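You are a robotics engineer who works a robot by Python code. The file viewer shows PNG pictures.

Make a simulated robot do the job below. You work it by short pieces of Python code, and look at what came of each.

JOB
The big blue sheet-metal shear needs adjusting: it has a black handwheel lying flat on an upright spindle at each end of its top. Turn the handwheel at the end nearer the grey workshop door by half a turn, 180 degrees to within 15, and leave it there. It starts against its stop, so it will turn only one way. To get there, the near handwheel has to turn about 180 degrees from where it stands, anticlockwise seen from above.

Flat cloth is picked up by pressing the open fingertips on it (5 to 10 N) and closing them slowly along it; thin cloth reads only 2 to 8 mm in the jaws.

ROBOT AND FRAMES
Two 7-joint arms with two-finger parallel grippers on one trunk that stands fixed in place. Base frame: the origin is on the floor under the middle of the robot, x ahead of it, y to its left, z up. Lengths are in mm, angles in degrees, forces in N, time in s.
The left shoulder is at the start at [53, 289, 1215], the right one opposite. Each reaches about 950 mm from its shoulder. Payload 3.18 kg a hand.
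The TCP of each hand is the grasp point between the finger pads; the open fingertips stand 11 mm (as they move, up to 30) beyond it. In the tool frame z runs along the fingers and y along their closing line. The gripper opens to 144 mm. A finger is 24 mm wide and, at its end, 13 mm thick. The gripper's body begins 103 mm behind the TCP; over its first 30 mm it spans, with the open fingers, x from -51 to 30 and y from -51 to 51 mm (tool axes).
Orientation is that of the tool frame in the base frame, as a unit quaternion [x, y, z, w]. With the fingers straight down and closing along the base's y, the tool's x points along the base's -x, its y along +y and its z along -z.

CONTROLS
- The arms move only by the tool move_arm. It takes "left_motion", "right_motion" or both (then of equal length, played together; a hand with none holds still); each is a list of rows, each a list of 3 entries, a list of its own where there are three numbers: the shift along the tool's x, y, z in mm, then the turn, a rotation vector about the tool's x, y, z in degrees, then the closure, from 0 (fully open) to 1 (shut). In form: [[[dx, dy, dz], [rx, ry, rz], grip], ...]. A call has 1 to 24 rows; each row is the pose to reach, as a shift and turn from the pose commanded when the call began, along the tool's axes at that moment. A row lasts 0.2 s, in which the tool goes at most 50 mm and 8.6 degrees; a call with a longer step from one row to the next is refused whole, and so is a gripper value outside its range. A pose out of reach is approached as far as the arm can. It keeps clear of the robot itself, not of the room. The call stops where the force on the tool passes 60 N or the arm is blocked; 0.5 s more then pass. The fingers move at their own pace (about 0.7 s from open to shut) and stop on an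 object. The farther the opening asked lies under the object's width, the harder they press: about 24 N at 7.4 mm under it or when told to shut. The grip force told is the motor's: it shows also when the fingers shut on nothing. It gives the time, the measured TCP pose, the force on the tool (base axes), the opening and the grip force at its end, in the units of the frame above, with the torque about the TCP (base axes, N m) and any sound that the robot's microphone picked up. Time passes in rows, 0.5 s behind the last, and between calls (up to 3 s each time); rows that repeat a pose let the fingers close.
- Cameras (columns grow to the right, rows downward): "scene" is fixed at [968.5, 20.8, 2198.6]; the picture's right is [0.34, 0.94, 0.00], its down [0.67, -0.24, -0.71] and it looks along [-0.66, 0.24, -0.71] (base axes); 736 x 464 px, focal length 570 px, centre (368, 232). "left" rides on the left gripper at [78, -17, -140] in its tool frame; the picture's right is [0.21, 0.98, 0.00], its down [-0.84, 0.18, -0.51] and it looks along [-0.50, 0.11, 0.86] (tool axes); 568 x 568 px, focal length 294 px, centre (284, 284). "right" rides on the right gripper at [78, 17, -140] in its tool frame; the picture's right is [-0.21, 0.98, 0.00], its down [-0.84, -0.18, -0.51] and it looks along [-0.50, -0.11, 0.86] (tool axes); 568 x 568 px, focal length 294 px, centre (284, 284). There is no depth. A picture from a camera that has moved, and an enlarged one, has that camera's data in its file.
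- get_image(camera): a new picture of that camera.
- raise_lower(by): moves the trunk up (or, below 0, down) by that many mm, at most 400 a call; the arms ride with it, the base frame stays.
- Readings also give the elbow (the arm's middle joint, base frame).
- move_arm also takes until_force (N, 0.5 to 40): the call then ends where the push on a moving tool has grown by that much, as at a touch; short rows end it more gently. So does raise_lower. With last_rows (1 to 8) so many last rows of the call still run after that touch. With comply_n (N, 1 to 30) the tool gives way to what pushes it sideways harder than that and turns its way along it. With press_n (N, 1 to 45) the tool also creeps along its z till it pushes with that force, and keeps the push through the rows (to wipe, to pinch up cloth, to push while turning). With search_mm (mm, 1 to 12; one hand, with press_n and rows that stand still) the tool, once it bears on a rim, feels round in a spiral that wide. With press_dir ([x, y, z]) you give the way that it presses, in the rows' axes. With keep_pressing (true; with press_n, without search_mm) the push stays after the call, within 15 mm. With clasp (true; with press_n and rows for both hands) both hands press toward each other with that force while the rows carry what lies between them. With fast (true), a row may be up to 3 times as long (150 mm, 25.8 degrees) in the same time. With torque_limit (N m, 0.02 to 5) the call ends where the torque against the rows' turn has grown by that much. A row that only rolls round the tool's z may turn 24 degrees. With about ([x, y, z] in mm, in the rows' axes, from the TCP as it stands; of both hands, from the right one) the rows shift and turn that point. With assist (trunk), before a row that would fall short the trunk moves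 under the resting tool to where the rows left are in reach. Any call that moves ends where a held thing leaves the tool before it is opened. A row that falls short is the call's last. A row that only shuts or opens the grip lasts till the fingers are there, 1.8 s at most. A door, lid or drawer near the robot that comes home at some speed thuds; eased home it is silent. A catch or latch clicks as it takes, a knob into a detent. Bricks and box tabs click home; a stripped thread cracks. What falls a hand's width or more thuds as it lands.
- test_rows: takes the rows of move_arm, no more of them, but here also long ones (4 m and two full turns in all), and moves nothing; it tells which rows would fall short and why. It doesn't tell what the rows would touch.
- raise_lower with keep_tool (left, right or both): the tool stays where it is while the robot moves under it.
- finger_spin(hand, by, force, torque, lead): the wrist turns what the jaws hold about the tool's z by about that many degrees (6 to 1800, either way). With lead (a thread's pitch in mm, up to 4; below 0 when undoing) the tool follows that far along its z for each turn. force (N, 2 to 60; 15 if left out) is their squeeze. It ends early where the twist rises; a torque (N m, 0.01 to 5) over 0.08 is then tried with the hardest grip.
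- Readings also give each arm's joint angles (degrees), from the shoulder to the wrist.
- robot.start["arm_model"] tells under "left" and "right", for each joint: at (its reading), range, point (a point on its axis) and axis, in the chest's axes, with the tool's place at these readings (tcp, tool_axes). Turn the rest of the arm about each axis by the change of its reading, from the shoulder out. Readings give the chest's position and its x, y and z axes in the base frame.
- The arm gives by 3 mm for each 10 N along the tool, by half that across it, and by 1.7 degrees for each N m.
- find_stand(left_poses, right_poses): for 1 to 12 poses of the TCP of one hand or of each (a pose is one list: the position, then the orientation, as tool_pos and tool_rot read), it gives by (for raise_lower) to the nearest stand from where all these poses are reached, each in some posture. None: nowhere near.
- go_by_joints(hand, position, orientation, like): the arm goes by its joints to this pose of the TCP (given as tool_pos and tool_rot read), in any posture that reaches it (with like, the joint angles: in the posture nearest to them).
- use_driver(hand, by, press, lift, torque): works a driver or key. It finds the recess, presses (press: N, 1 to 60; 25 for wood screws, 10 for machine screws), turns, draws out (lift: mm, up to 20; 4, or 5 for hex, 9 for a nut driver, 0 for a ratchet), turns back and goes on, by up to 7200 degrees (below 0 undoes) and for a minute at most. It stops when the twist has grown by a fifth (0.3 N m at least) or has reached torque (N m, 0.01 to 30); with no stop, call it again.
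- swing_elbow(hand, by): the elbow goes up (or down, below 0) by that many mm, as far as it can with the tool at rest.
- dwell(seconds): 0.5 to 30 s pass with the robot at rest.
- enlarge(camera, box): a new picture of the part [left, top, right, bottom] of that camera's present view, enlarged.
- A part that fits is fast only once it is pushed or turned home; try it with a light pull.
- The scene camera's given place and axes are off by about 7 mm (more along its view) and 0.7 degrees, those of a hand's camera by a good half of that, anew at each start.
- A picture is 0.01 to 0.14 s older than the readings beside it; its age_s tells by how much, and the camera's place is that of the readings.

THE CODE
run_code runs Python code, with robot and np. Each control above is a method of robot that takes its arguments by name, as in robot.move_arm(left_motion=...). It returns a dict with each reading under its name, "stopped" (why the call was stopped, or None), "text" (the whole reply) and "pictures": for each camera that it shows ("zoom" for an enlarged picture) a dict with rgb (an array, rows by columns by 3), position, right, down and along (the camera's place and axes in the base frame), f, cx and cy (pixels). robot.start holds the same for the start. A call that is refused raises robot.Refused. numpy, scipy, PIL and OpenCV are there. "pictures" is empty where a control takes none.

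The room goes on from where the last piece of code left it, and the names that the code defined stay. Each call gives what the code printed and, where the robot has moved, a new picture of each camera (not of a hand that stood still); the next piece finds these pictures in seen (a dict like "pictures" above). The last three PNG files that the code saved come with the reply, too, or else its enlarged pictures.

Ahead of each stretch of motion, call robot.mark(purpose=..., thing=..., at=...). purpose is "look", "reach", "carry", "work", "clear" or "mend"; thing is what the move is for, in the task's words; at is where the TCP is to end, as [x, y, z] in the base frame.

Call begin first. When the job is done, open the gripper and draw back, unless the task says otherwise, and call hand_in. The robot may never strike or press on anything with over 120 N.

Request:
begin()

```text
The code runs in /workdir/runs/start0.
clock: 0.0
left_tool_pos: [59.7, 602.6, 1385.5]
left_tool_rot: [0.0, 1.0, 0.0, -0.001]
left_force: [0.5, -0.6, -0.2]
left_moment: [-0.02, -0.02, -0.03]
left_opening: 144.4
left_finger_force: 0.2
left_joint angles: [145.1, 5.6, 49.2, 93.6, -18.8, 134.0, 1.2]
left_elbow: [244.5, 346.2, 1516.2]
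right_tool_pos: [337.4, -289.0, 1310.8]
right_tool_rot: [0.001, 1.0, -0.001, 0.0]
right_force: [0.4, 0.7, 0.5]
right_moment: [0.01, -0.01, -0.01]
right_opening: 143.5
right_finger_force: 0.1
right_joint angles: [-8.3, 134.8, 50.7, 110.8, -78.2, 123.7, -172.5]
right_elbow: [116.9, -531.5, 1480.0]
trunk travel left (down, up): [-295.0, 74.0]
chest position: [33.3, 0.2, 1215.3]
chest axes: [[0.9999, 0.0, -0.0152], [0.0, 1.0, 0.0], [0.0152, 0.0, 0.9999]]
at 0 s; pictures: scene, right, left
```

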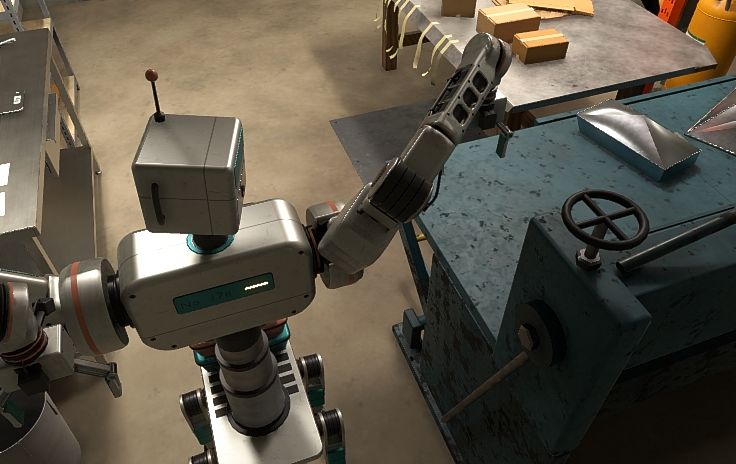

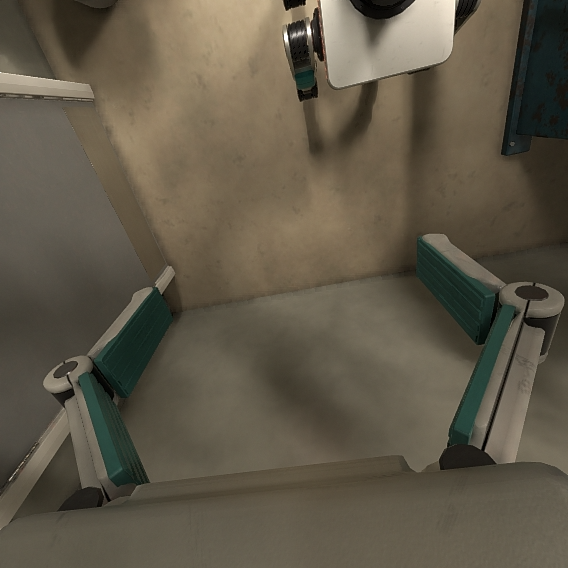

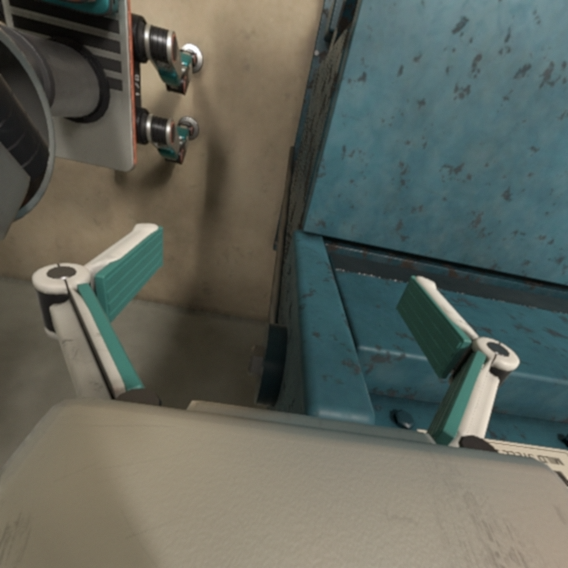

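```python
import json
s=robot.start
print({k:v for k,v in s.items() if k not in('pictures','text')})
for k,p in s['pictures'].items():
    print(k,{a:b for a,b in p.items() if a!='rgb'})
r=robot.enlarge(camera='scene',box=[545,170,665,290])
z1=r['pictures']['zoom']; print({a:b for a,b in z1.items() if a!='rgb'}, z1['rgb'].shape)
r=robot.enlarge(camera='scene',box=[400,0,736,340])
```

```text
{'stopped': None, 'clock': 0.0, 'left_tool_pos': [59.7, 602.6, 1385.5], 'left_tool_rot': [0.0, 1.0, 0.0, -0.001], 'left_force': [0.5, -0.6, -0.2], 'left_moment': [-0.02, -0.02, -0.03], 'left_opening': 144.4, 'left_finger_force': 0.2, 'left_joint angles': [145.1, 5.6, 49.2, 93.6, -18.8, 134.0, 1.2], 'left_elbow': [244.5, 346.2, 1516.2], 'right_tool_pos': [337.4, -289.0, 1310.8], 'right_tool_rot': [0.001, 1.0, -0.001, 0.0], 'right_force': [0.4, 0.7, 0.5], 'right_moment': [0.01, -0.01, -0.01], 'right_opening': 143.5, 'right_finger_force': 0.1, 'right_joint angles': [-8.3, 134.8, 50.7, 110.8, -78.2, 123.7, -172.5], 'right_elbow': [116.9, -531.5, 1480.0], 'trunk travel left (down, up)': [-295.0, 74.0], 'chest position': [33.3, 0.2, 1215.3], 'chest axes': [[0.9999, 0.0, -0.0152], [0.0, 1.0, 0.0], [0.0152, 0.0, 0.9999]], 'arm_model': {'left': {'at': [145.1, 5.56, 49.24, 93.62, -18.78, 133.97, 1.16], 'range': [[-66.0, 170.0], [-23.0, 147.0], [-147.0, 147.0], [2.0, 144.0], [-164.0, 164.0], [-164.0, 164.0], [-172.0, 172.0]], 'point': [[20.0, 215.6, 0.0], [20.0, 288.6, 0.0], [82.2, 299.2, 89.1], [209.2, 347.4, 306.9], [160.0, 432.2, 361.1], [20.1, 602.7, 420.8], [21.0, 602.7, 365.8]], 'axis': [[0.0, -1.0, 0.0], [-0.8202, 0.0, 0.5721], [-0.5694, -0.0969, -0.8163], [-0.5851, -0.6498, 0.4852], [0.6123, -0.7463, -0.2611], [-0.0252, -0.8657, 0.4999], [-0.0152, 0.0, 0.9999]], 'slides': [False, False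, False, False, False, False, False], 'tcp': [24.0, 602.7, 169.8], 'tool_axes': [[-0.9999, -0.0001, -0.0152], [-0.0001, 1.0, 0.0], [0.0152, 0.0, -0.9999]]}, 'right': {'at': [-8.34, 134.76, 50.69, 110.76, -78.23, 123.65, -172.46], 'range': [[-66.0, 170.0], [-23.0, 147.0], [-147.0, 147.0], [2.0, 144.0], [-164.0, 164.0], [-164.0, 164.0], [-172.0, 172.0]], 'point': [[20.0, -215.6, 0.0], [20.0, -288.6, 0.0], [31.2, -366.1, 76.1], [79.3, -530.0, 267.7], [157.3, -462.9, 312.0], [299.9, -289.0, 352.0], [300.8, -289.0, 297.0]], 'axis': [[0.0, -1.0, 0.0], [-0.9894, 0.0, 0.1451], [0.1022, -0.71, 0.6967], [-0.7003, 0.4461, 0.5573], [0.6244, 0.7611, 0.1754], [-0.1047, 0.8586, -0.5018], [0.0159, 0.0001, -0.9999]], 'slides': [False, False, False, False, False, False, False], 'tcp': [303.9, -289.0, 101.1], 'tool_axes': [[-0.9999, 0.0012, -0.0159], [0.0012, 1.0, 0.0001], [0.0159, 0.0001, -0.9999]]}}}
scene {'position': array([ 968.5,   20.8, 2198.6]), 'right': array([0.3405, 0.9403, 0.    ]), 'down': array([ 0.6663, -0.2413, -0.7055]), 'along': array([-0.6634,  0.2402, -0.7087]), 'f': 570.5, 'cx': 368.0, 'cy': 232.0, 'age_s': 0.032}
right {'position': array([ 260.6, -272.7, 1451.5]), 'right': array([2.101e-01, 9.776e-01, 9.000e-04]), 'down': array([ 0.8419, -0.1814,  0.5083]), 'along': array([ 0.4971, -0.1061, -0.8612]), 'f': 293.8, 'cx': 284.0, 'cy': 284.0, 'age_s': 0.022}
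left {'position': array([ -19.7,  585.1, 1524.3]), 'right': array([-2.097e-01,  9.778e-01, -4.000e-04]), 'down': array([0.8424, 0.1809, 0.5077]), 'along': array([ 0.4965,  0.106 , -0.8615]), 'f': 293.8, 'cx': 284.0, 'cy': 284.0, 'age_s': 0.04}
{'position': array([ 968.5,   20.8, 2198.6]), 'right': array([0.3405, 0.9403, 0.    ]), 'down': array([ 0.6663, -0.2413, -0.7055]), 'along': array([-0.6634,  0.2402, -0.7087]), 'f': 2205.8, 'cx': -548.4, 'cy': 239.7, 'age_s': 0.032} (464, 736, 3)
at 0 s; pictures: 002_zoom.png, 003_zoom.png
```

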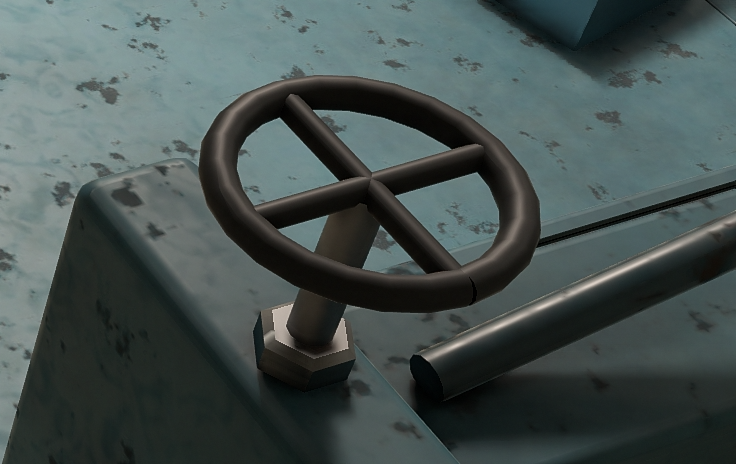

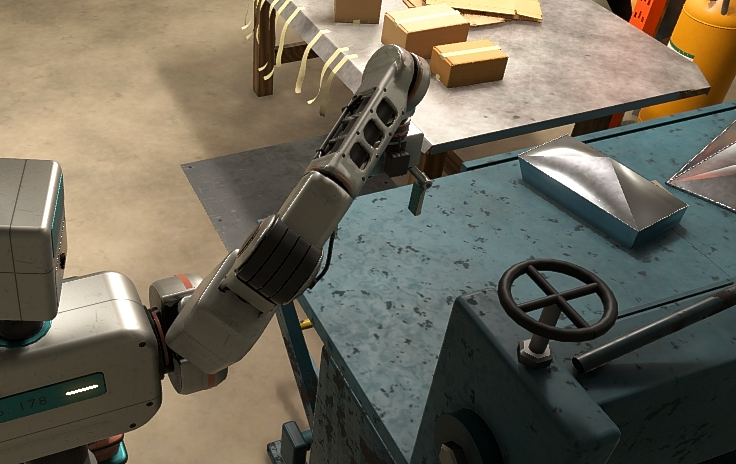

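```python
r=robot.enlarge(camera='left',box=[230,190,568,528]); zl=r['pictures']['zoom']
print({a:b for a,b in zl.items() if a!='rgb'}, zl['rgb'].shape)
r=robot.enlarge(camera='scene',box=[400,180,736,464]); zs=r['pictures']['zoom']
print({a:b for a,b in zs.items() if a!='rgb'}, zs['rgb'].shape)
r=robot.enlarge(camera='right',box=[0,0,400,568]);
```

```text
{'position': array([ -19.7,  585.1, 1524.3]), 'right': array([-2.097e-01,  9.778e-01, -4.000e-04]), 'down': array([0.8424, 0.1809, 0.5077]), 'along': array([ 0.4965,  0.106 , -0.8615]), 'f': 493.7, 'cx': 90.7, 'cy': 158.0, 'age_s': 0.04} (568, 568, 3)
{'position': array([ 968.5,   20.8, 2198.6]), 'right': array([0.3405, 0.9403, 0.    ]), 'down': array([ 0.6663, -0.2413, -0.7055]), 'along': array([-0.6634,  0.2402, -0.7087]), 'f': 932.0, 'cx': 134.8, 'cy': 85.0, 'age_s': 0.032} (464, 736, 3)
at 0 s; pictures: 004_zoom.png, 005_zoom.png, 006_zoom.png
```

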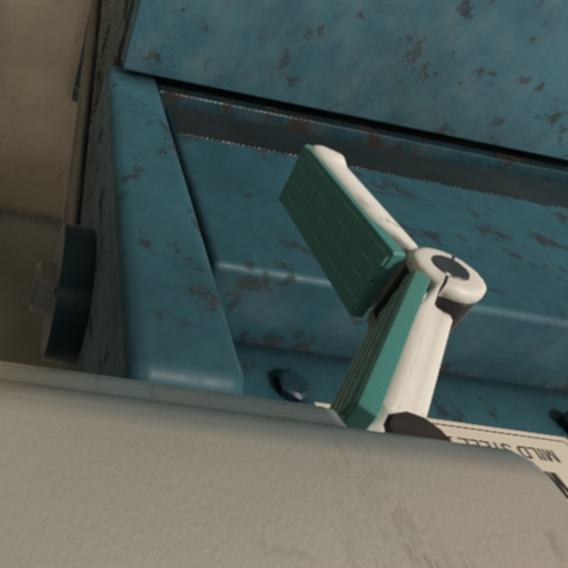

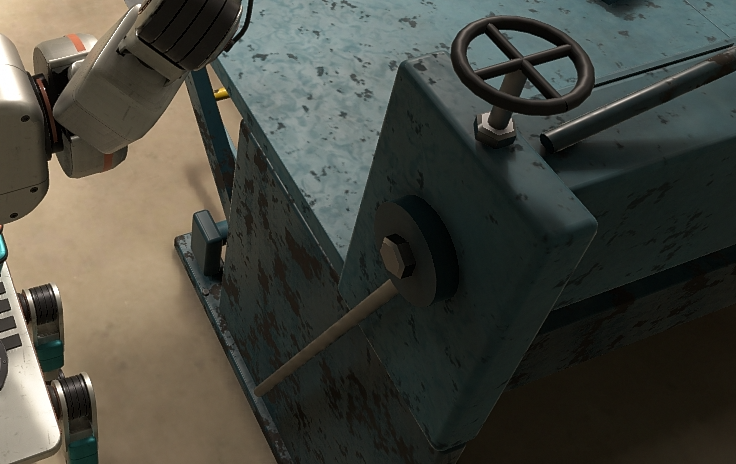

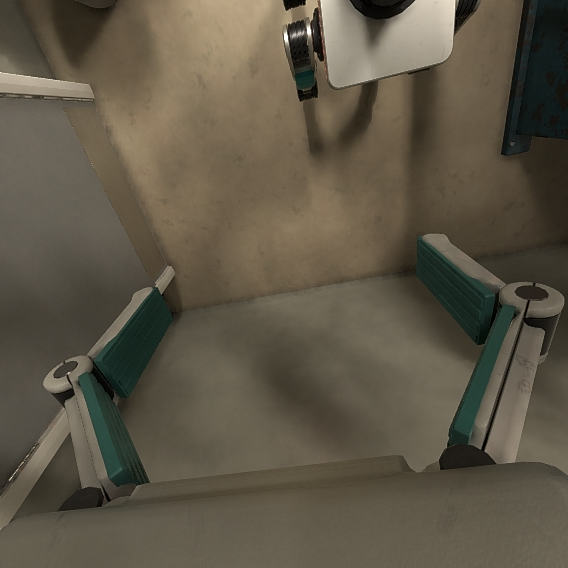

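```python
def ray(p,u,v):
    d=p['along']+p['right']*(u-p['cx'])/p['f']+p['down']*(v-p['cy'])/p['f']
    return np.array(p['position'],float),d/np.linalg.norm(d)
def tri(*rs):
    A=np.zeros((3,3));b=np.zeros(3)
    for o,d in rs:
        M=np.eye(3)-np.outer(d,d);A+=M;b+=M@o
    x=np.linalg.solve(A,b)
    return x,[np.linalg.norm(np.cross(x-o,d)) for o,d in rs]
def proj(p,X):
    X=np.atleast_2d(X)-p['position']
    z=X@p['along']
    return np.stack([p['cx']+p['f']*(X@p['right'])/z,p['cy']+p['f']*(X@p['down'])/z],-1)
def atz(r,z):
    o,d=r;return o+d*(z-o[2])/d[2]
np.set_printoptions(precision=1,suppress=True)
print('bolt',tri(ray(zs,393,257),ray(zl,36,287)))
print('top corner near',tri(ray(zs,404,66),ray(zl,138,378)))
print('top corner far',tri(ray(zs,447,52),ray(zl,238,388)))
print('plate bottom corner',tri(ray(zs,340,272),ray(zl,112,70)))
for z in (1150,1200,1250,1300,1350,1400):
    print(z,'hub',atz(ray(z1,370,186),z),'nut base',atz(ray(z1,303,360),z), 'ends',[atz(ray(z1,*uv),z) for uv in [(283,92),(505,152),(475,285),(240,222)]])
```

```text
bolt (array([ 393.4,  609.6, 1117. ]), [np.float64(0.6316903512915821), np.float64(0.6316903512917625)])
top corner near (array([ 242.5,  670.3, 1327.9]), [np.float64(1.2928031675375635), np.float64(1.2928031675371243)])
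top corner far (array([ 239.8,  737.1, 1328.5]), [np.float64(0.8255199006301872), np.float64(0.8255199006302993)])
plate bottom corner (array([230.1, 669.9, 817.5]), [np.float64(1.319019838227585), np.float64(1.319019838227596)])
1150 hub [ 152.9  987.6 1150. ] nut base [ 272.9  848.8 1150. ] ends [array([  49.6,  989. , 1150. ]), array([ 156.2, 1097.4, 1150. ]), array([ 255.5,  994.5, 1150. ]), array([ 152.6,  883.2, 1150. ])]
1200 hub [ 191.8  941.5 1200. ] nut base [ 306.1  809.3 1200. ] ends [array([  93.4,  942.9, 1200. ]), array([ 194.9, 1046.1, 1200. ]), array([ 289.5,  948. , 1200. ]), array([ 191.5,  842.1, 1200. ])]
1250 hub [ 230.7  895.4 1250. ] nut base [ 339.3  769.8 1250. ] ends [array([ 137.2,  896.7, 1250. ]), array([ 233.6,  994.8, 1250. ]), array([ 323.5,  901.6, 1250. ]), array([ 230.4,  801. , 1250. ])]
1300 hub [ 269.6  849.3 1300. ] nut base [ 372.4  730.3 1300. ] ends [array([ 181. ,  850.5, 1300. ]), array([ 272.4,  943.4, 1300. ]), array([ 357.5,  855.2, 1300. ]), array([ 269.3,  759.9, 1300. ])]
1350 hub [ 308.5  803.2 1350. ] nut base [ 405.6  690.9 1350. ] ends [array([ 224.8,  804.4, 1350. ]), array([ 311.1,  892.1, 1350. ]), array([ 391.5,  808.8, 1350. ]), array([ 308.2,  718.7, 1350. ])]
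1400 hub [ 347.4  757.1 1400. ] nut base [ 438.8  651.4 1400. ] ends [array([ 268.6,  758.2, 1400. ]), array([ 349.8,  840.7, 1400. ]), array([ 425.5,  762.3, 1400. ]), array([ 347.1,  677.6, 1400. ])]
at 0 s; pictures: none, as the robot has not moved
```

```python
import cv2
from PIL import Image
from scipy.spatial.transform import Rotation as R
from scipy.optimize import least_squares
r=robot.enlarge(camera='scene',box=[545,180,668,276]); zw=r['pictures']['zoom']
print({a:b for a,b in zw.items() if a in('f','cx','cy')})
def quat(yaw,):
    return (R.from_euler('z',yaw,degrees=True)*R.from_quat([0,1,0,0])).as_quat()
C=np.array([392,704,1452.]);RR=74
for off in (-90,-270):
  for a0 in (135,):
    poses=[]
    for a in np.arange(a0,a0+181,30):
        p=C+RR*np.array([np.cos(np.radians(a)),np.sin(np.radians(a)),0])
        poses.append([*map(float,p),*map(float,quat(a+off))])
    try:
        o=robot.find_stand(left_poses=poses); print(off,a0,o['text'])
    except Exception as e: print('ERR',e)
```

```text
{'f': 2757.2, 'cx': -784.8, 'cy': 251.3}
-90 135 by: None
-270 135 by: None
at 0 s; pictures: scene, 007_zoom.png
```

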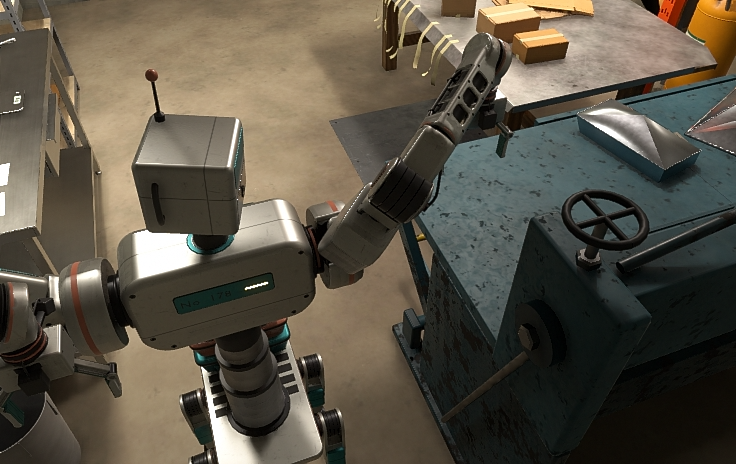

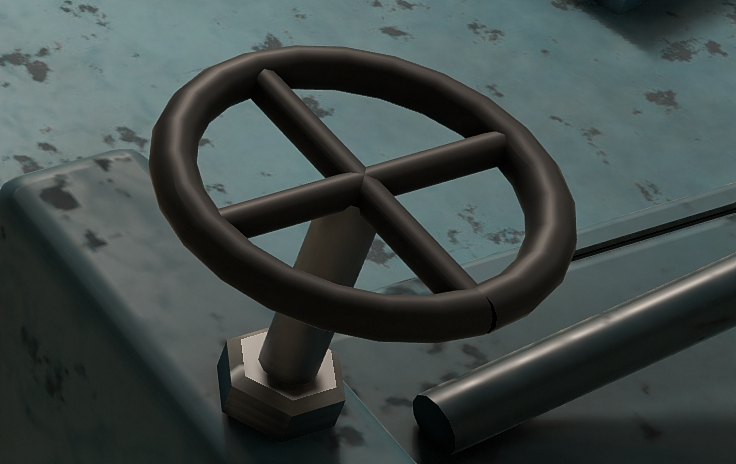

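```python
am=s['arm_model']['left']
q0=np.array(am['at']);PT=np.array(am['point']);AX=np.array(am['axis']);AX/=np.linalg.norm(AX,axis=1)[:,None]
RG=np.array(am['range']);TCP0=np.array(am['tcp']);TA0=np.array(am['tool_axes']).T
def fk(q,cp=np.array(s['chest position']),ca=np.array(s['chest axes']).T,allp=False):
    Rm=np.eye(3);t=np.zeros(3);pts=[]
    for i in range(7):
        pts.append(Rm@PT[i]+t)
        Ri=R.from_rotvec(AX[i]*np.radians(q[i]-q0[i])).as_matrix()
        t=t+Rm@(PT[i]-Ri@PT[i]);Rm=Rm@Ri
    p=cp+ca@(Rm@TCP0+t);M=ca@Rm@TA0
    if allp: return p,M,np.array([cp+ca@x for x in pts])
    return p,M
p,M,pts=fk(q0,allp=True);print(p,M,pts)
print(np.linalg.norm(pts[3]-pts[1]),np.linalg.norm(pts[5]-pts[3]))
# fit torus silhouette
outer=[(149,165),(154,128),(178,92),(218,63),(268,49),(320,46),(380,53),(430,70),(485,98),(530,133),(560,172),(576,215),(574,258),(556,294),(520,320),(480,336),(430,342),(370,339),(300,323),(245,298),(195,259),(163,214)]
inner=[(196,165),(203,132),(226,108),(310,90),(360,93),(410,105),(450,126),(505,177),(524,216),(521,251),(502,273),(410,293),(365,291),(310,276),(270,255),(205,197)]
def raydist(p,uv,c,Rr):
    o,d=ray(p,*uv);a=np.radians(np.arange(0,360,0.5))
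    X=c+Rr*np.stack([np.cos(a),np.sin(a),0*a],1)
    return np.linalg.norm(np.cross(X-o,d),axis=1).min()
def res(x):
    return [raydist(zw,uv,np.array([x[0],x[1],1455]),x[2])-x[3] for uv in outer+inner]
f=least_squares(res,[392,704,74,9],diff_step=1e-3);print(f.x,np.std(f.fun))
# nut: top hexagon
for z in (1345,1350,1355,1360):
    print(z,[atz(ray(zw,*uv),z) for uv in [(241,338),(243,377),(283,400),(335,388),(330,350)]])
for a in range(90,361,30):
    p=C+RR*np.array([np.cos(np.radians(a)),np.sin(np.radians(a)),0])
    print(a,[robot.find_stand(left_poses=[[*map(float,p),*map(float,quat(a+off))]])['text'] for off in(-90,-270)])
```

```text
[  59.9  602.9 1384.7] [[-1. -0.  0.]
 [-0.  1.  0.]
 [ 0.  0. -1.]] [[  53.3  215.8 1215. ]
 [  53.3  288.8 1215. ]
 [ 116.8  299.4 1303.1]
 [ 247.1  347.6 1519. ]
 [ 198.8  432.4 1573.9]
 [  59.8  602.9 1635.8]
 [  59.9  602.9 1580.7]]
365.30223926354813 337.50796009756726
[391.3 703.7  71.    8.8] 0.5105437999578727
1345 [array([ 366.1,  701. , 1345. ]), array([ 385.4,  688.7, 1345. ]), array([ 402. ,  696.8, 1345. ]), array([ 403.7,  721.1, 1345. ]), array([ 384.8,  732.3, 1345. ])]
1350 [array([ 369.7,  697.1, 1350. ]), array([ 388.8,  684.8, 1350. ]), array([ 405.3,  692.8, 1350. ]), array([ 407.,  717., 1350.]), array([ 388.2,  728.1, 1350. ])]
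1355 [array([ 373.2,  693.1, 1355. ]), array([ 392.2,  680.9, 1355. ]), array([ 408.6,  688.8, 1355. ]), array([ 410.3,  712.9, 1355. ]), array([ 391.6,  723.9, 1355. ])]
1360 [array([ 376.7,  689.1, 1360. ]), array([ 395.6,  677. , 1360. ]), array([ 411.9,  684.9, 1360. ]), array([ 413.6,  708.8, 1360. ]), array([ 395.1,  719.8, 1360. ])]
90 ['by: None', 'by: None']
120 ['by: None', 'by: None']
150 ['by: None', 'by: None']
180 ['by: None', 'by: None']
210 ['by: None', 'by: None']
240 ['by: None', 'by: None']
270 ['by: None', 'by: None']
300 ['by: None', 'by: None']
330 ['by: None', 'by: None']
360 ['by: None', 'by: None']
at 0 s; pictures: scene
```

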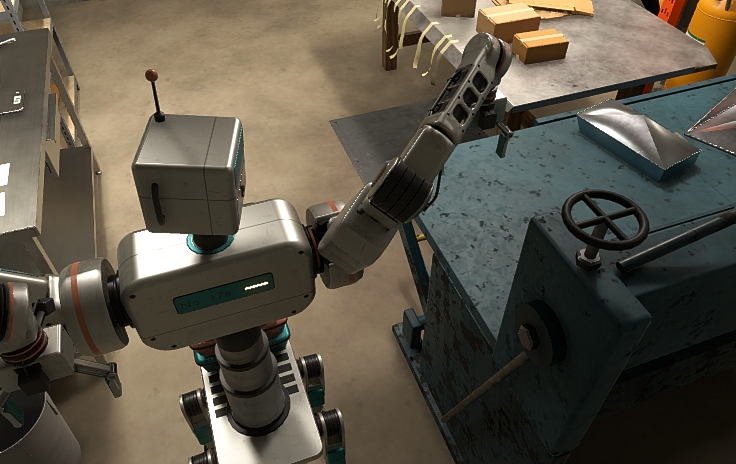

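```python
C=np.array([391.3,703.7,1455.]);RR=71
def Rz(a): return R.from_euler('z',a,degrees=True).as_matrix()
DOWN=R.from_quat([0,1,0,0]).as_matrix()
def rim(a,r=None,dz=0): 
    r=RR if r is None else r
    return C+np.array([r*np.cos(np.radians(a)),r*np.sin(np.radians(a)),dz])
def row(p0,M0,p,M,g):
    return [[float(x) for x in M0.T@(p-p0)],[float(x) for x in R.from_matrix(M0.T@M).as_rotvec(degrees=True)],float(g)]
def ik(p,M,qi,dz=0,marg=3,w=0.002):
    cp=np.array(s['chest position'])+[0,0,dz]
    def rs(q):
        pp,MM=fk(q,cp)
        return np.r_[pp-p,4*R.from_matrix(M.T@MM).as_rotvec(degrees=True),w*(q-qi)]
    f=least_squares(rs,np.clip(qi,RG[:,0]+marg+.01,RG[:,1]-marg-.01),bounds=(RG[:,0]+marg,RG[:,1]-marg),max_nfev=60)
    return f.x,np.linalg.norm(f.fun[:6])
P0=np.array(s['left_tool_pos']);M0=R.from_quat(s['left_tool_rot']).as_matrix()
for off in(-90,-270):
  for a in (135,180,225,270,315):
    M=Rz(a+off)@DOWN
    print(off,a,[ik(rim(a),M,q0,dz) for dz in (0,70)])
    print('    ',robot.test_rows(left_motion=[row(P0,M0,rim(a),M,0)])['text'])
```

```text
-90 135 [(array([159. ,  31. , 127.8,  20.5, -71.4, 161. ,  95.2]), np.float64(27.06009550517206)), (array([143.3,  27.3,  80.9,  32. , -23.6, 161. ,  79.7]), np.float64(0.0009425127032237176))]
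     left hand would fall short: row 1 (row 1: joint 6 at its end (1 is at the shoulder); short by 54.0 mm and 7.0 degrees; no clear posture reaches the last pose from here; it does with the tool turned by [30.0, 0.0, 0.0] degrees about the base axes; with assist the robot looks for a place from which the rows are in reach)
-90 180 [(array([163.9,  24.4, 126.4,  32.3, -71.5, 161. , 141.2]), np.float64(5.043556804877804)), (array([135.9,  15.5,  68. ,  55.6, -16.7, 161. , 109.9]), np.float64(0.00033516638414347324))]
     left hand would fall short: row 1 (row 1: joint 6 at its end (1 is at the shoulder); short by 6.0 mm and 2.0 degrees; the last pose is in reach with the trunk moved by 50.0 mm; with assist the robot looks for a place from which the rows are in reach)
-90 225 [(array([149. ,   9.5,  86.1,  47.9, -33.3, 161. , 169. ]), np.float64(9.432528337342214)), (array([133.5,   7.3,  69. ,  64. , -17.7, 161. , 155. ]), np.float64(0.00036368552124484615))]
     left hand would fall short: row 1 (row 1: the arm would meet the robot's body; short by 144.0 mm and 66.0 degrees; another posture of the arm reaches the last pose; with assist the robot looks for a place from which the rows are in reach)
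-90 270 [(array([123. ,   1.4,  49. ,  77.3,  -7. , 161. , 169. ]), np.float64(122.1270808640681)), (array([117.2,   1.7,  51.5,  84.5,  -4.6, 161. , 169. ]), np.float64(99.71702680393953))]
     left hand would fall short: row 1 (row 1: the arm would meet the robot's body; short by 191.0 mm and 101.0 degrees; another posture of the arm reaches the last pose; with assist the robot looks for a place from which the rows are in reach)
-90 315 [(array([153.6,  23.3, 142.4,  23.6, -71.4, 161. , -69.7]), np.float64(20.689653878704398)), (array([143.6,  13.9, 104. ,  40.2, -23.4, 146.7, -72.8]), np.float64(0.0009090557596062196))]
     left hand would fall short: row 1 (row 1: the arm would meet the robot's body; short by 253.0 mm and 87.0 degrees; the last pose is in reach with the trunk moved by 50.0 mm; with assist the robot looks for a place from which the rows are in reach)
-270 135 [(array([159. ,  31. , 127.8,  20.5, -71.4, 161. , -84.8]), np.float64(27.08006922998605)), (array([149.9,  27.3,  99.6,  31.9, -32.7, 149.6, -84.7]), np.float64(0.0008713024061805231))]
     left hand would fall short: row 1 (row 1: joint 6 at its end (1 is at the shoulder); short by 54.0 mm and 22.0 degrees; no clear posture reaches the last pose from here; it does with the tool turned by [30.0, 0.0, 0.0] degrees about the base axes; with assist the robot looks for a place from which the rows are in reach)
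-270 180 [(array([163.9,  24.4, 126.4,  32.3, -71.5, 161. , -38.8]), np.float64(5.056556936322321)), (array([148.5,  13.1,  90. ,  55.6, -18.2, 137.9, -40.7]), np.float64(0.0009691346157191724))]
     left hand would fall short: row 1 (row 1: joint 6 at its end (1 is at the shoulder); short by 4.0 mm and 2.0 degrees; the last pose is in reach with the trunk moved by 50.0 mm; with assist the robot looks for a place from which the rows are in reach)
-270 225 [(array([155.6,  13. , 102.6,  42. , -46.8, 161. ,  -1.3]), np.float64(0.0010361021208428012)), (array([139.6,   5.6,  78.9,  64. , -13.6, 146.8,  -7.9]), np.float64(9.37163821924887e-05))]
     left hand would fall short: row 1 (row 1: the arm would meet the robot's body; short by 160.0 mm and 25.0 degrees; another posture of the arm reaches the last pose; with assist the robot looks for a place from which the rows are in reach)
-270 270 [(array([160.6,  19.4, 137.9,  34.7, -71.4, 161. ,  63. ]), np.float64(1.0764265933010415)), (array([133.8,   5.3,  75. ,  59. , -16.9, 161. ,  29.4]), np.float64(0.00016297519625411348))]
     left hand would fall short: row 1 (row 1: the arm would meet the robot's body; short by 190.0 mm and 0.0 degrees; another posture of the arm reaches the last pose; with assist the robot looks for a place from which the rows are in reach)
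-270 315 [(array([153.6,  23.3, 142.4,  23.6, -71.4, 161. , 110.3]), np.float64(20.670520977209463)), (array([136.6,  13.3,  85.9,  40.2, -18.6, 161. ,  89. ]), np.float64(0.0006055627176598223))]
     left hand would fall short: row 1 (row 1: the arm would meet the robot's body; short by 231.0 mm and 27.0 degrees; the last pose is in reach with the trunk moved by 50.0 mm; with assist the robot looks for a place from which the rows are in reach)
at 0 s; pictures: scene
```

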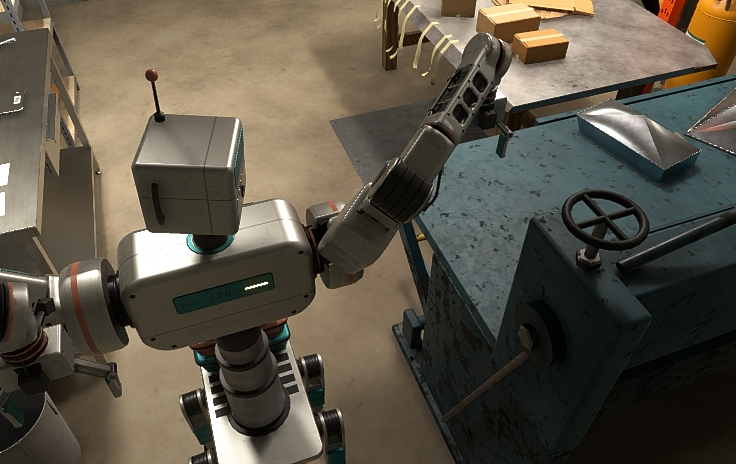

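```python
robot.mark(purpose='reach',thing='near handwheel',at=[341,754,1455])
o=robot.raise_lower(by=74)
print(o['text'])
```

```text
clock: 1.5
left_tool_pos: [59.5, 602.6, 1457.4]
left_tool_rot: [0.0, 1.0, 0.0, -0.001]
left_force: [-0.2, 0.3, 0.0]
left_moment: [0.03, 0.0, 0.03]
left_opening: 144.4
left_finger_force: 0.0
left_joint angles: [141.0, 8.3, 45.5, 93.7, -19.2, 138.7, -5.9]
left_elbow: [260.5, 360.5, 1577.4]
right_tool_pos: [339.2, -289.1, 1385.5]
right_tool_rot: [0.001, 1.0, -0.001, 0.001]
right_force: [0.6, 0.2, 0.0]
right_moment: [-0.01, -0.03, -0.01]
right_opening: 144.0
right_finger_force: 0.0
right_joint angles: [-10.2, 134.4, 51.8, 110.5, -79.2, 124.2, -172.4]
right_elbow: [117.3, -532.7, 1554.4]
trunk travel left (down, up): [-369.0, 0.0]
chest position: [31.5, 0.2, 1288.6]
chest axes: [[1.0, 0.0, -0.0029], [0.0, 1.0, 0.0], [0.0029, 0.0, 1.0]]
at 1 s; pictures: scene, right, left
```

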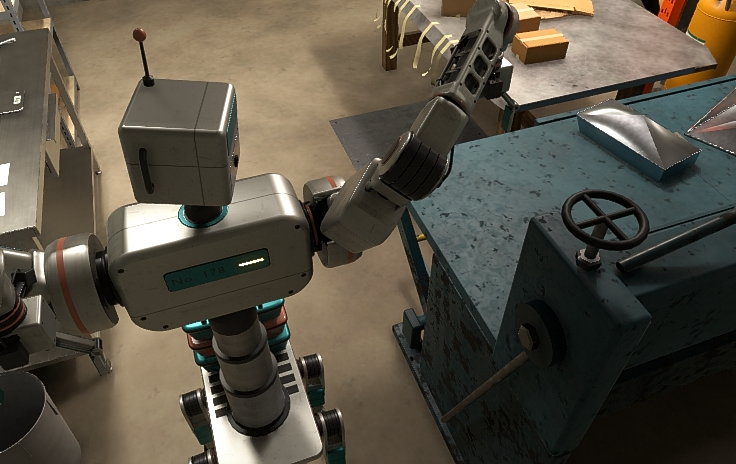

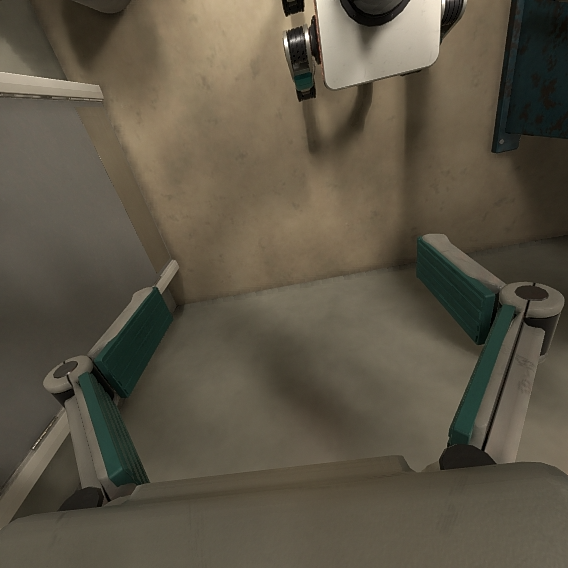

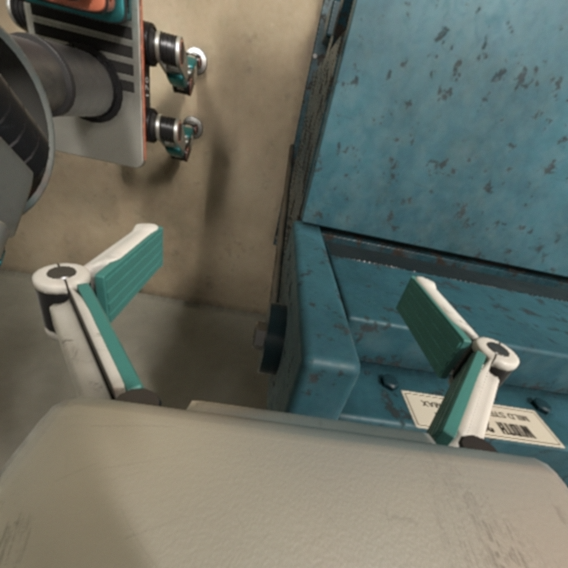

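```python
from scipy.spatial.transform import Slerp
pic1=seen['left']
P1=np.array(o['left_tool_pos']);M1=R.from_quat(o['left_tool_rot']).as_matrix()
SH=np.array([51.5,289,1288.6])
def lean(p,deg):
    h=p-SH;h[2]=0;h/=np.linalg.norm(h)
    ax=np.cross([0,0,-1],h)
    return R.from_rotvec(ax*np.radians(deg)).as_matrix()
def approach(t,tilt=14,a0=138,dz=72):
    pe=rim(a0,dz=dz); h=pe-SH;h[2]=0;h/=np.linalg.norm(h); pe=pe-h*8
    p=P1+(pe-P1)*t
    p[2]=P1[2]+(pe[2]-P1[2])*(1-(1-t)**3)
    return p,lean(pe.copy(),tilt*(1-(1-t)**2))@Rz((a0-270)*t)@DOWN
for a0 in (135,140):
    rows=[row(P1,M1,*approach(t,a0=a0),0.68) for t in np.linspace(0,1,8)[1:]]
    rows.append(row(P1,M1,rim(a0,dz=35),lean(rim(a0),6)@Rz(a0-270)@DOWN,0.68))
    for a in np.linspace(a0,a0+180,13): rows.append(row(P1,M1,rim(a),Rz(a-270)@DOWN,0.68))
    a=a0+180
    rows.append(row(P1,M1,rim(a,dz=35),lean(rim(a),6)@Rz(a-270)@DOWN,0.68))
    rows.append(row(P1,M1,rim(a,dz=65),lean(rim(a),14)@Rz(a-270)@DOWN,0.68))
    print(len(rows),robot.test_rows(left_motion=rows)['text'])
```

```text
23 every row is in reach
23 every row is in reach
at 1 s; pictures: scene
```

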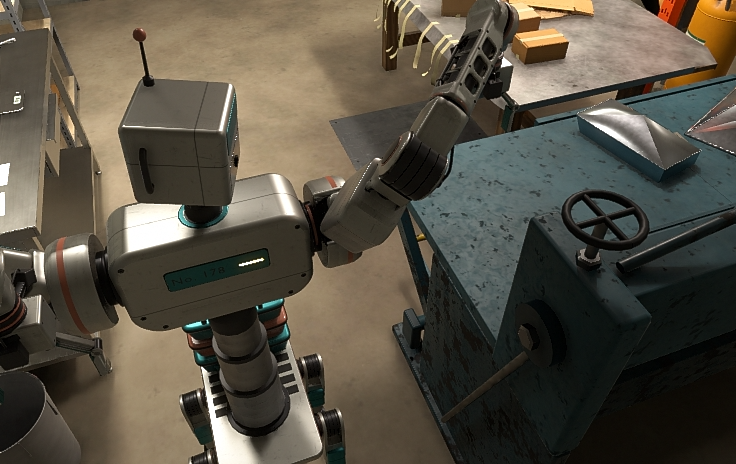

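```python
def ease(n,k=2):
    v=np.ones(n)
    for i in range(k): v[i]=v[-1-i]=(i+1)/(k+1)
    return np.cumsum(v)/v.sum()
def steps(rows):
    pr=np.zeros(3);Rr=R.identity();m=[]
    for d,rv,g in rows:
        Rn=R.from_rotvec(rv,degrees=True);m.append((np.linalg.norm(np.array(d)-pr),np.degrees((Rr.inv()*Rn).magnitude())));pr=np.array(d);Rr=Rn
    return np.max(m,0)
ts=ease(19)
rows=[row(P1,M1,*approach(t,a0=136),0.68*min(1,t*1.4)) for t in ts]
print(steps(rows))
Pc,Mc=approach(1,a0=136)
robot.mark(purpose='reach',thing='near handwheel',at=[float(x) for x in Pc])
o=robot.move_arm(left_motion=rows)
print(Pc,o['text'])
```

```text
[21.  8.]
[ 336.   746.2 1527. ] clock: 5.9
left_tool_pos: [335.9, 745.3, 1529.6]
left_tool_rot: [0.914, 0.388, 0.1, -0.068]
left_force: [0.0, -0.8, -0.3]
left_moment: [0.01, 0.02, 0.04]
left_opening: 46.7
left_finger_force: 0.2
left_joint angles: [147.9, 18.4, 78.3, 38.9, -5.9, 139.6, -83.0]
left_elbow: [223.9, 431.3, 1574.4]
right_tool_pos: [339.4, -288.3, 1384.7]
right_tool_rot: [0.001, 1.0, -0.001, 0.0]
right_force: [0.2, 0.2, -0.2]
right_moment: [0.04, -0.04, 0.0]
right_opening: 144.0
right_finger_force: 0.1
right_joint angles: [-10.1, 134.5, 51.7, 110.3, -79.2, 124.3, -172.5]
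right_elbow: [117.3, -532.7, 1554.4]
left joints allow a turn about the tool's z of: [110.0, -280.0]
trunk travel left (down, up): [-369.0, 0.0]
chest position: [31.2, 0.0, 1288.5]
chest axes: [[1.0, 0.0, -0.0027], [0.0, 1.0, 0.0002], [0.0027, -0.0002, 1.0]]
at 6 s; pictures: scene, left
```

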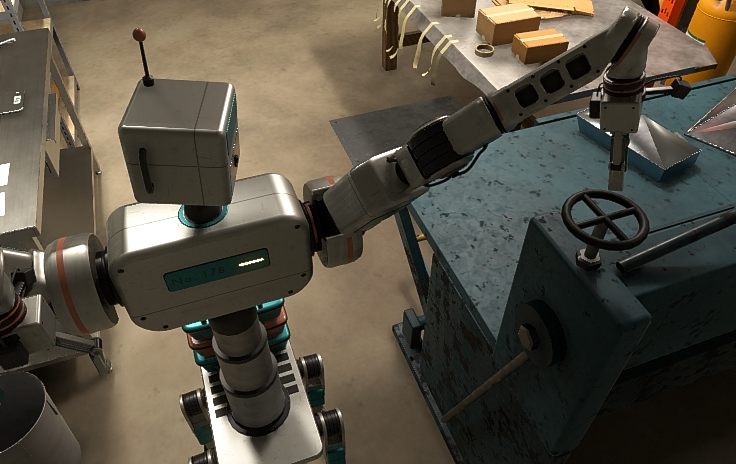

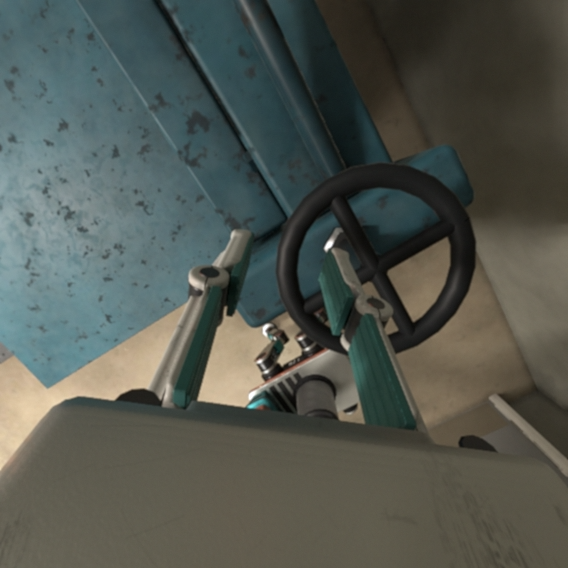

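```python
zh=robot.enlarge(camera='left',box=[260,140,496,376])['pictures']['zoom']
def overlay(p,c,Rr,name,ang=0,k=1.6):
    im=cv2.resize(p['rgb'],None,fx=k,fy=k,interpolation=cv2.INTER_CUBIC)
    im=(255*(im/255.)**0.65).astype(np.uint8)
    a=np.radians(np.arange(0,360,4))
    for uv in proj(p,c+Rr*np.stack([np.cos(a),np.sin(a),0*a],1)): cv2.circle(im,tuple(int(round(x*k)) for x in uv),1,(255,0,0),-1)
    for b in np.radians(np.arange(4)*90+ang):
        for rr in np.arange(0,Rr,5):
            uv=proj(p,c+rr*np.array([np.cos(b),np.sin(b),0]))[0];cv2.circle(im,tuple(int(round(x*k)) for x in uv),1,(0,255,0),-1)
    Image.fromarray(im).save(name)
overlay(zh,C,RR,'ov.png')
Image.fromarray((255*(zh['rgb']/255.)**0.65).astype(np.uint8)).save('zh.png')
```

```text
at 6 s; pictures: ov.png, zh.png
```

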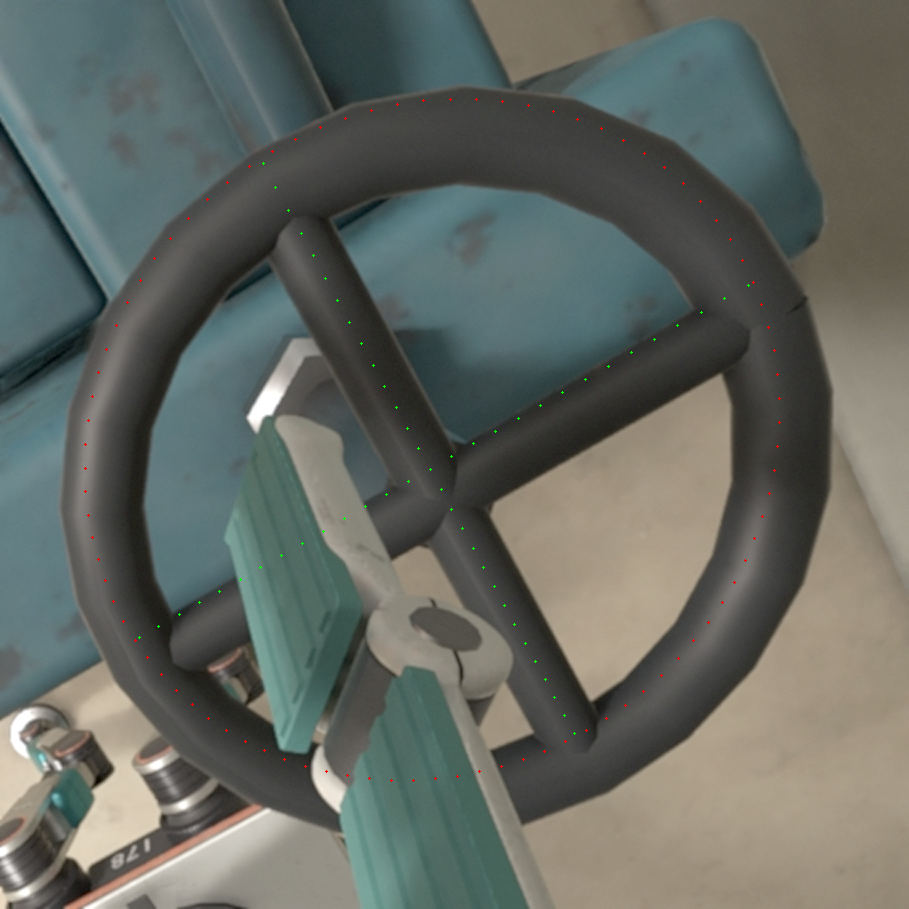

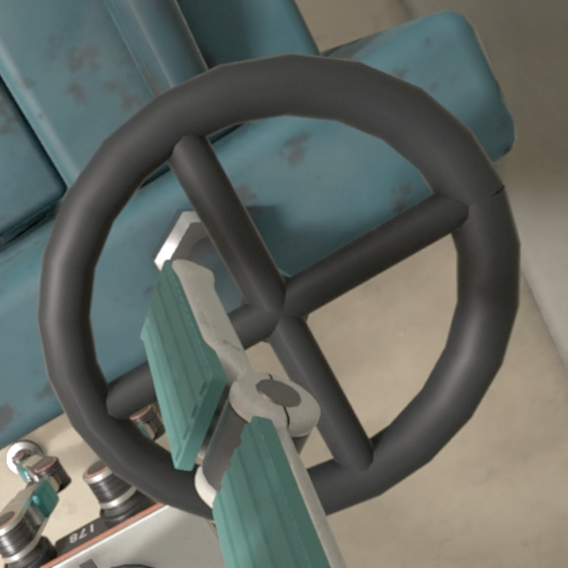

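```python
ho=np.array([(62,510),(68,410),(100,315),(160,228),(250,153),(350,105),(465,87),(575,98),(675,142),(755,210),(808,298),(832,392),(830,488),(803,582),(755,667),(690,735),(610,790),(530,820),(330,828),(245,798),(172,750),(115,683),(77,603)])/1.6
hi=np.array([(145,505),(152,430),(180,358),(226,294),(380,199),(462,184),(545,192),(618,224),(672,272),(731,405),(731,480),(714,552),(677,620),(627,678),(520,743),(250,718),(160,590)])/1.6
def res_h(c,Rr,t): return [raydist(zh,uv,c,Rr)-t for uv in np.r_[ho,hi]]
for Rr in (70,71,72):
    f=least_squares(lambda x:res_h(C+x[:3],Rr,x[3]),[1,1,1,9.],x_scale=1,diff_step=None);c=C+f.x[:3]
    oo,d=ray(zw,*proj(zw,C)[0])
    print(Rr,c,f.x[3],np.std(f.fun),'scene miss',np.linalg.norm(np.cross(c-oo,d)),'R by scene',71*np.linalg.norm(c-oo)/np.linalg.norm(C-oo))
    print('  spokes',[round(float(np.degrees(np.arctan2(*(atz(ray(zh,*(np.array(uv)/1.6)),c[2]+1)-c)[1::-1]))),1) for uv in [(712,345),(305,245),(200,632),(566,715)]])
```

```text
70 [ 390.4  697.8 1455.9] 8.61470192827915 0.34002945245522553 scene miss 4.887377623207846 R by scene 70.78179953270353
  spokes [-0.6, 89.8, 179.3, -89.0]
71 [ 390.9  696.6 1452.6] 8.737769123350347 0.34488701606160405 scene miss 7.13983446098549 R by scene 70.85165961549946
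  spokes [-0.6, 89.8, 179.3, -89.0]
72 [ 391.3  695.3 1449.4] 8.860836289015978 0.34974457966811523 scene miss 9.996740532282983 R by scene 70.92209289805682
  spokes [-0.6, 89.8, 179.3, -89.0]
at 6 s; pictures: none, as the robot has not moved
```

```python
zf=robot.enlarge(camera='left',box=[170,190,410,430])['pictures']['zoom']
Image.fromarray(zf['rgb']).resize((1136,1136),Image.BICUBIC).save('zf.png')
Image.fromarray(pic1['rgb'][200:400,20:540]).resize((1560,600),Image.BICUBIC).save('zo.png')
```

```text
at 6 s; pictures: zf.png, zo.png
```

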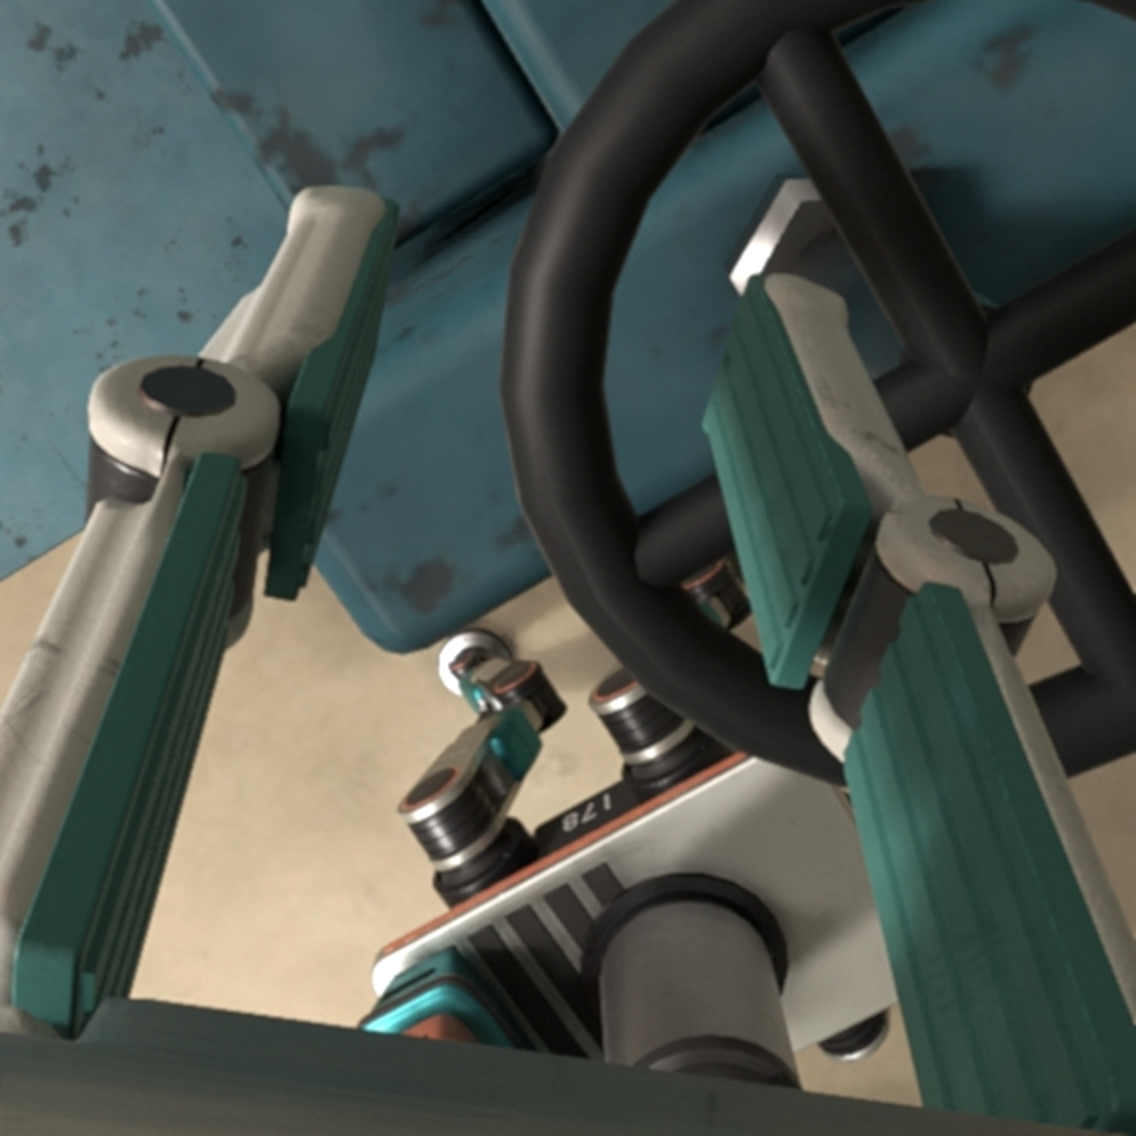

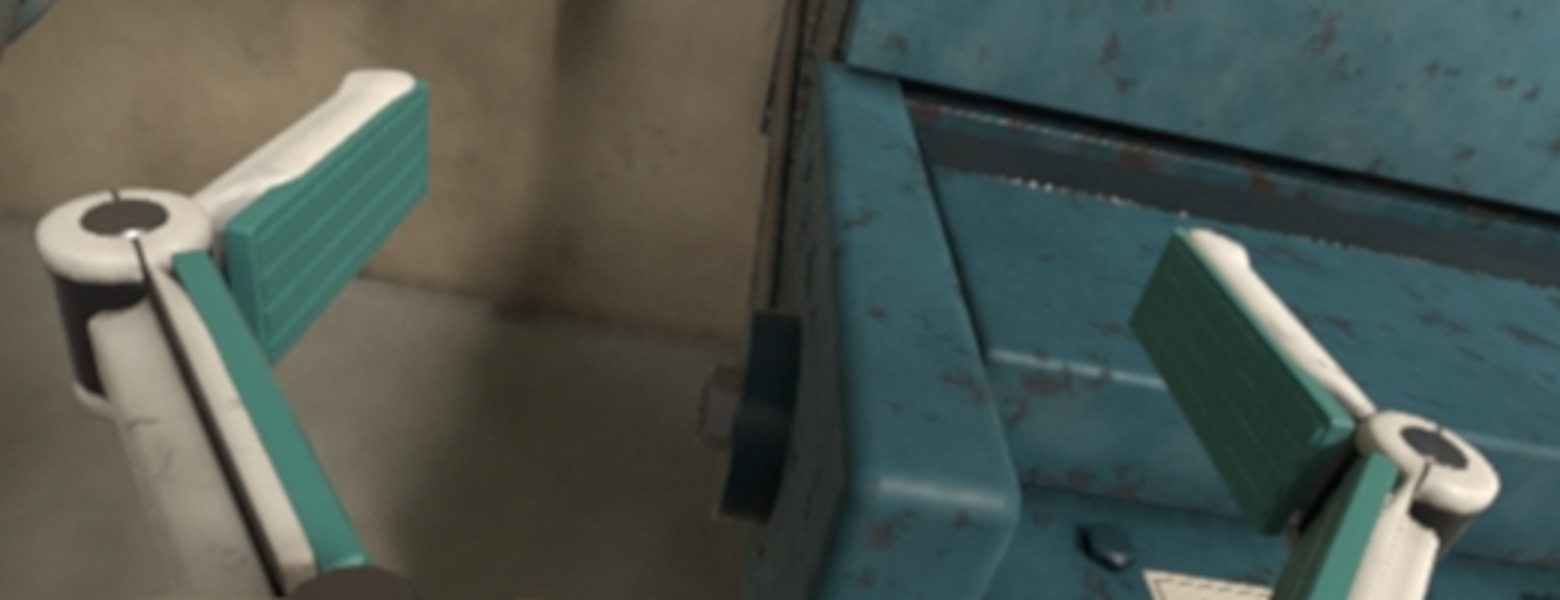

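```python
P2=np.array(o['left_tool_pos']);M2=R.from_quat(o['left_tool_rot']).as_matrix()
def intool(p,P,M):
    return dict(p,position=M.T@(p['position']-P),right=M.T@p['right'],down=M.T@p['down'],along=M.T@p['along'])
ct1=intool(pic1,P1,M1);ct2=intool(zf,P2,M2)
print(ct1['position'],ct2['position'])
def aty(r,y): o_,d=r;return o_+d*(y-o_[1])/d[1]
op=[((430,83),-72.2,1),((429,190),-72.2,-1),((1175,231),72.2,1),((1129,323),72.2,-1)]
for (u,v),y,sx in op: print(aty(ray(ct1,20+u/3,200+v/3),y))
cl=[((399,205),-23.3,1),((376,352),-23.3,-1),((750,279),23.3,1),((703,420),23.3,-1)]
for (u,v),y,sx in cl: print(aty(ray(ct2,u/2,v/2),y))
def adj(p,x):
    Q=R.from_rotvec(x[3:6],degrees=True).as_matrix()
    return dict(p,position=p['position']+x[:3],right=Q@p['right'],down=Q@p['down'],along=Q@p['along'])
def rs(x):
    a,b=adj(ct1,x),adj(ct2,x);w,zt,hx,hy,hz=x[6:];r=[]
    for (u,v),y,sx in op: r+=list((proj(a,np.array([sx*w,y,11]))[0]-[20+u/3,200+v/3])/1.0)
    for (u,v),y,sx in cl: r+=list((proj(b,np.array([sx*w,y,zt]))[0]-[u/2,v/2])/2.4)
    for (u,v),sy in [((124,216),-1),((1435,448),1)]: r+=list((proj(a,np.array([hx,sy*(72.2+hy),11+hz]))[0]-[20+u/3,200+v/3])/0.6)
    for (u,v),sy in [((188,390),-1),((974,537),1)]: r+=list((proj(b,np.array([hx,sy*(23.3+hy),zt+hz]))[0]-[u/2,v/2])/1.4)
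    return np.r_[r,x[:3]/2.5,x[3:6]/0.3]
f=least_squares(rs,np.r_[np.zeros(6),11,28,14,12,-40]);print(np.round(f.x,2).tolist(),f.fun)
xc=f.x[:6]
def corr(p,P,M):
    t=adj(intool(p,P,M),xc)
    return dict(p,position=P+M@t['position'],right=M@t['right'],down=M@t['down'],along=M@t['along'])
zhc=corr(zh,P2,M2)
for Rr in (70,70.8,72):
    g=least_squares(lambda x:[raydist(zhc,uv,C+x[:3],Rr)-x[3] for uv in np.r_[ho,hi]],[1,1,1,9.]);print(Rr,C+g.x[:3],np.std(g.fun))
```

```text
[  77.9  -17.2 -139.8] [  77.1  -17.  -138.5]
[  7.2 -72.2  20. ]
[-15.7 -72.2  19.6]
[12.  72.2  8.1]
[-10.1  72.2   8.1]
[-17.9 -23.3 104.1]
[-58.7 -23.3 123.3]
[13.9 23.3 21.9]
[-7.5 23.3 23.1]
[0.73, -1.34, -1.4, 0.32, 0.02, -0.03, 11.07, 30.82, 13.19, 14.23, -60.07] [-0.7  0.1 -0.5  0.2 -0.3  0.1  0.1 -0.6  0.6  0.1 -0.1  0.6 -0.3 -0.5
  0.1 -0.3  0.1  0.1 -0.1  0.   0.2 -0.3  0.3  0.3  0.3 -0.5 -0.6  1.1
  0.1 -0.1]
70 [ 389.1  699.9 1456.8] 0.347703104290846
70.8 [ 389.5  698.9 1454.2] 0.35167685405414456
72 [ 390.   697.5 1450.2] 0.35763747869924173
at 6 s; pictures: none, as the robot has not moved
```

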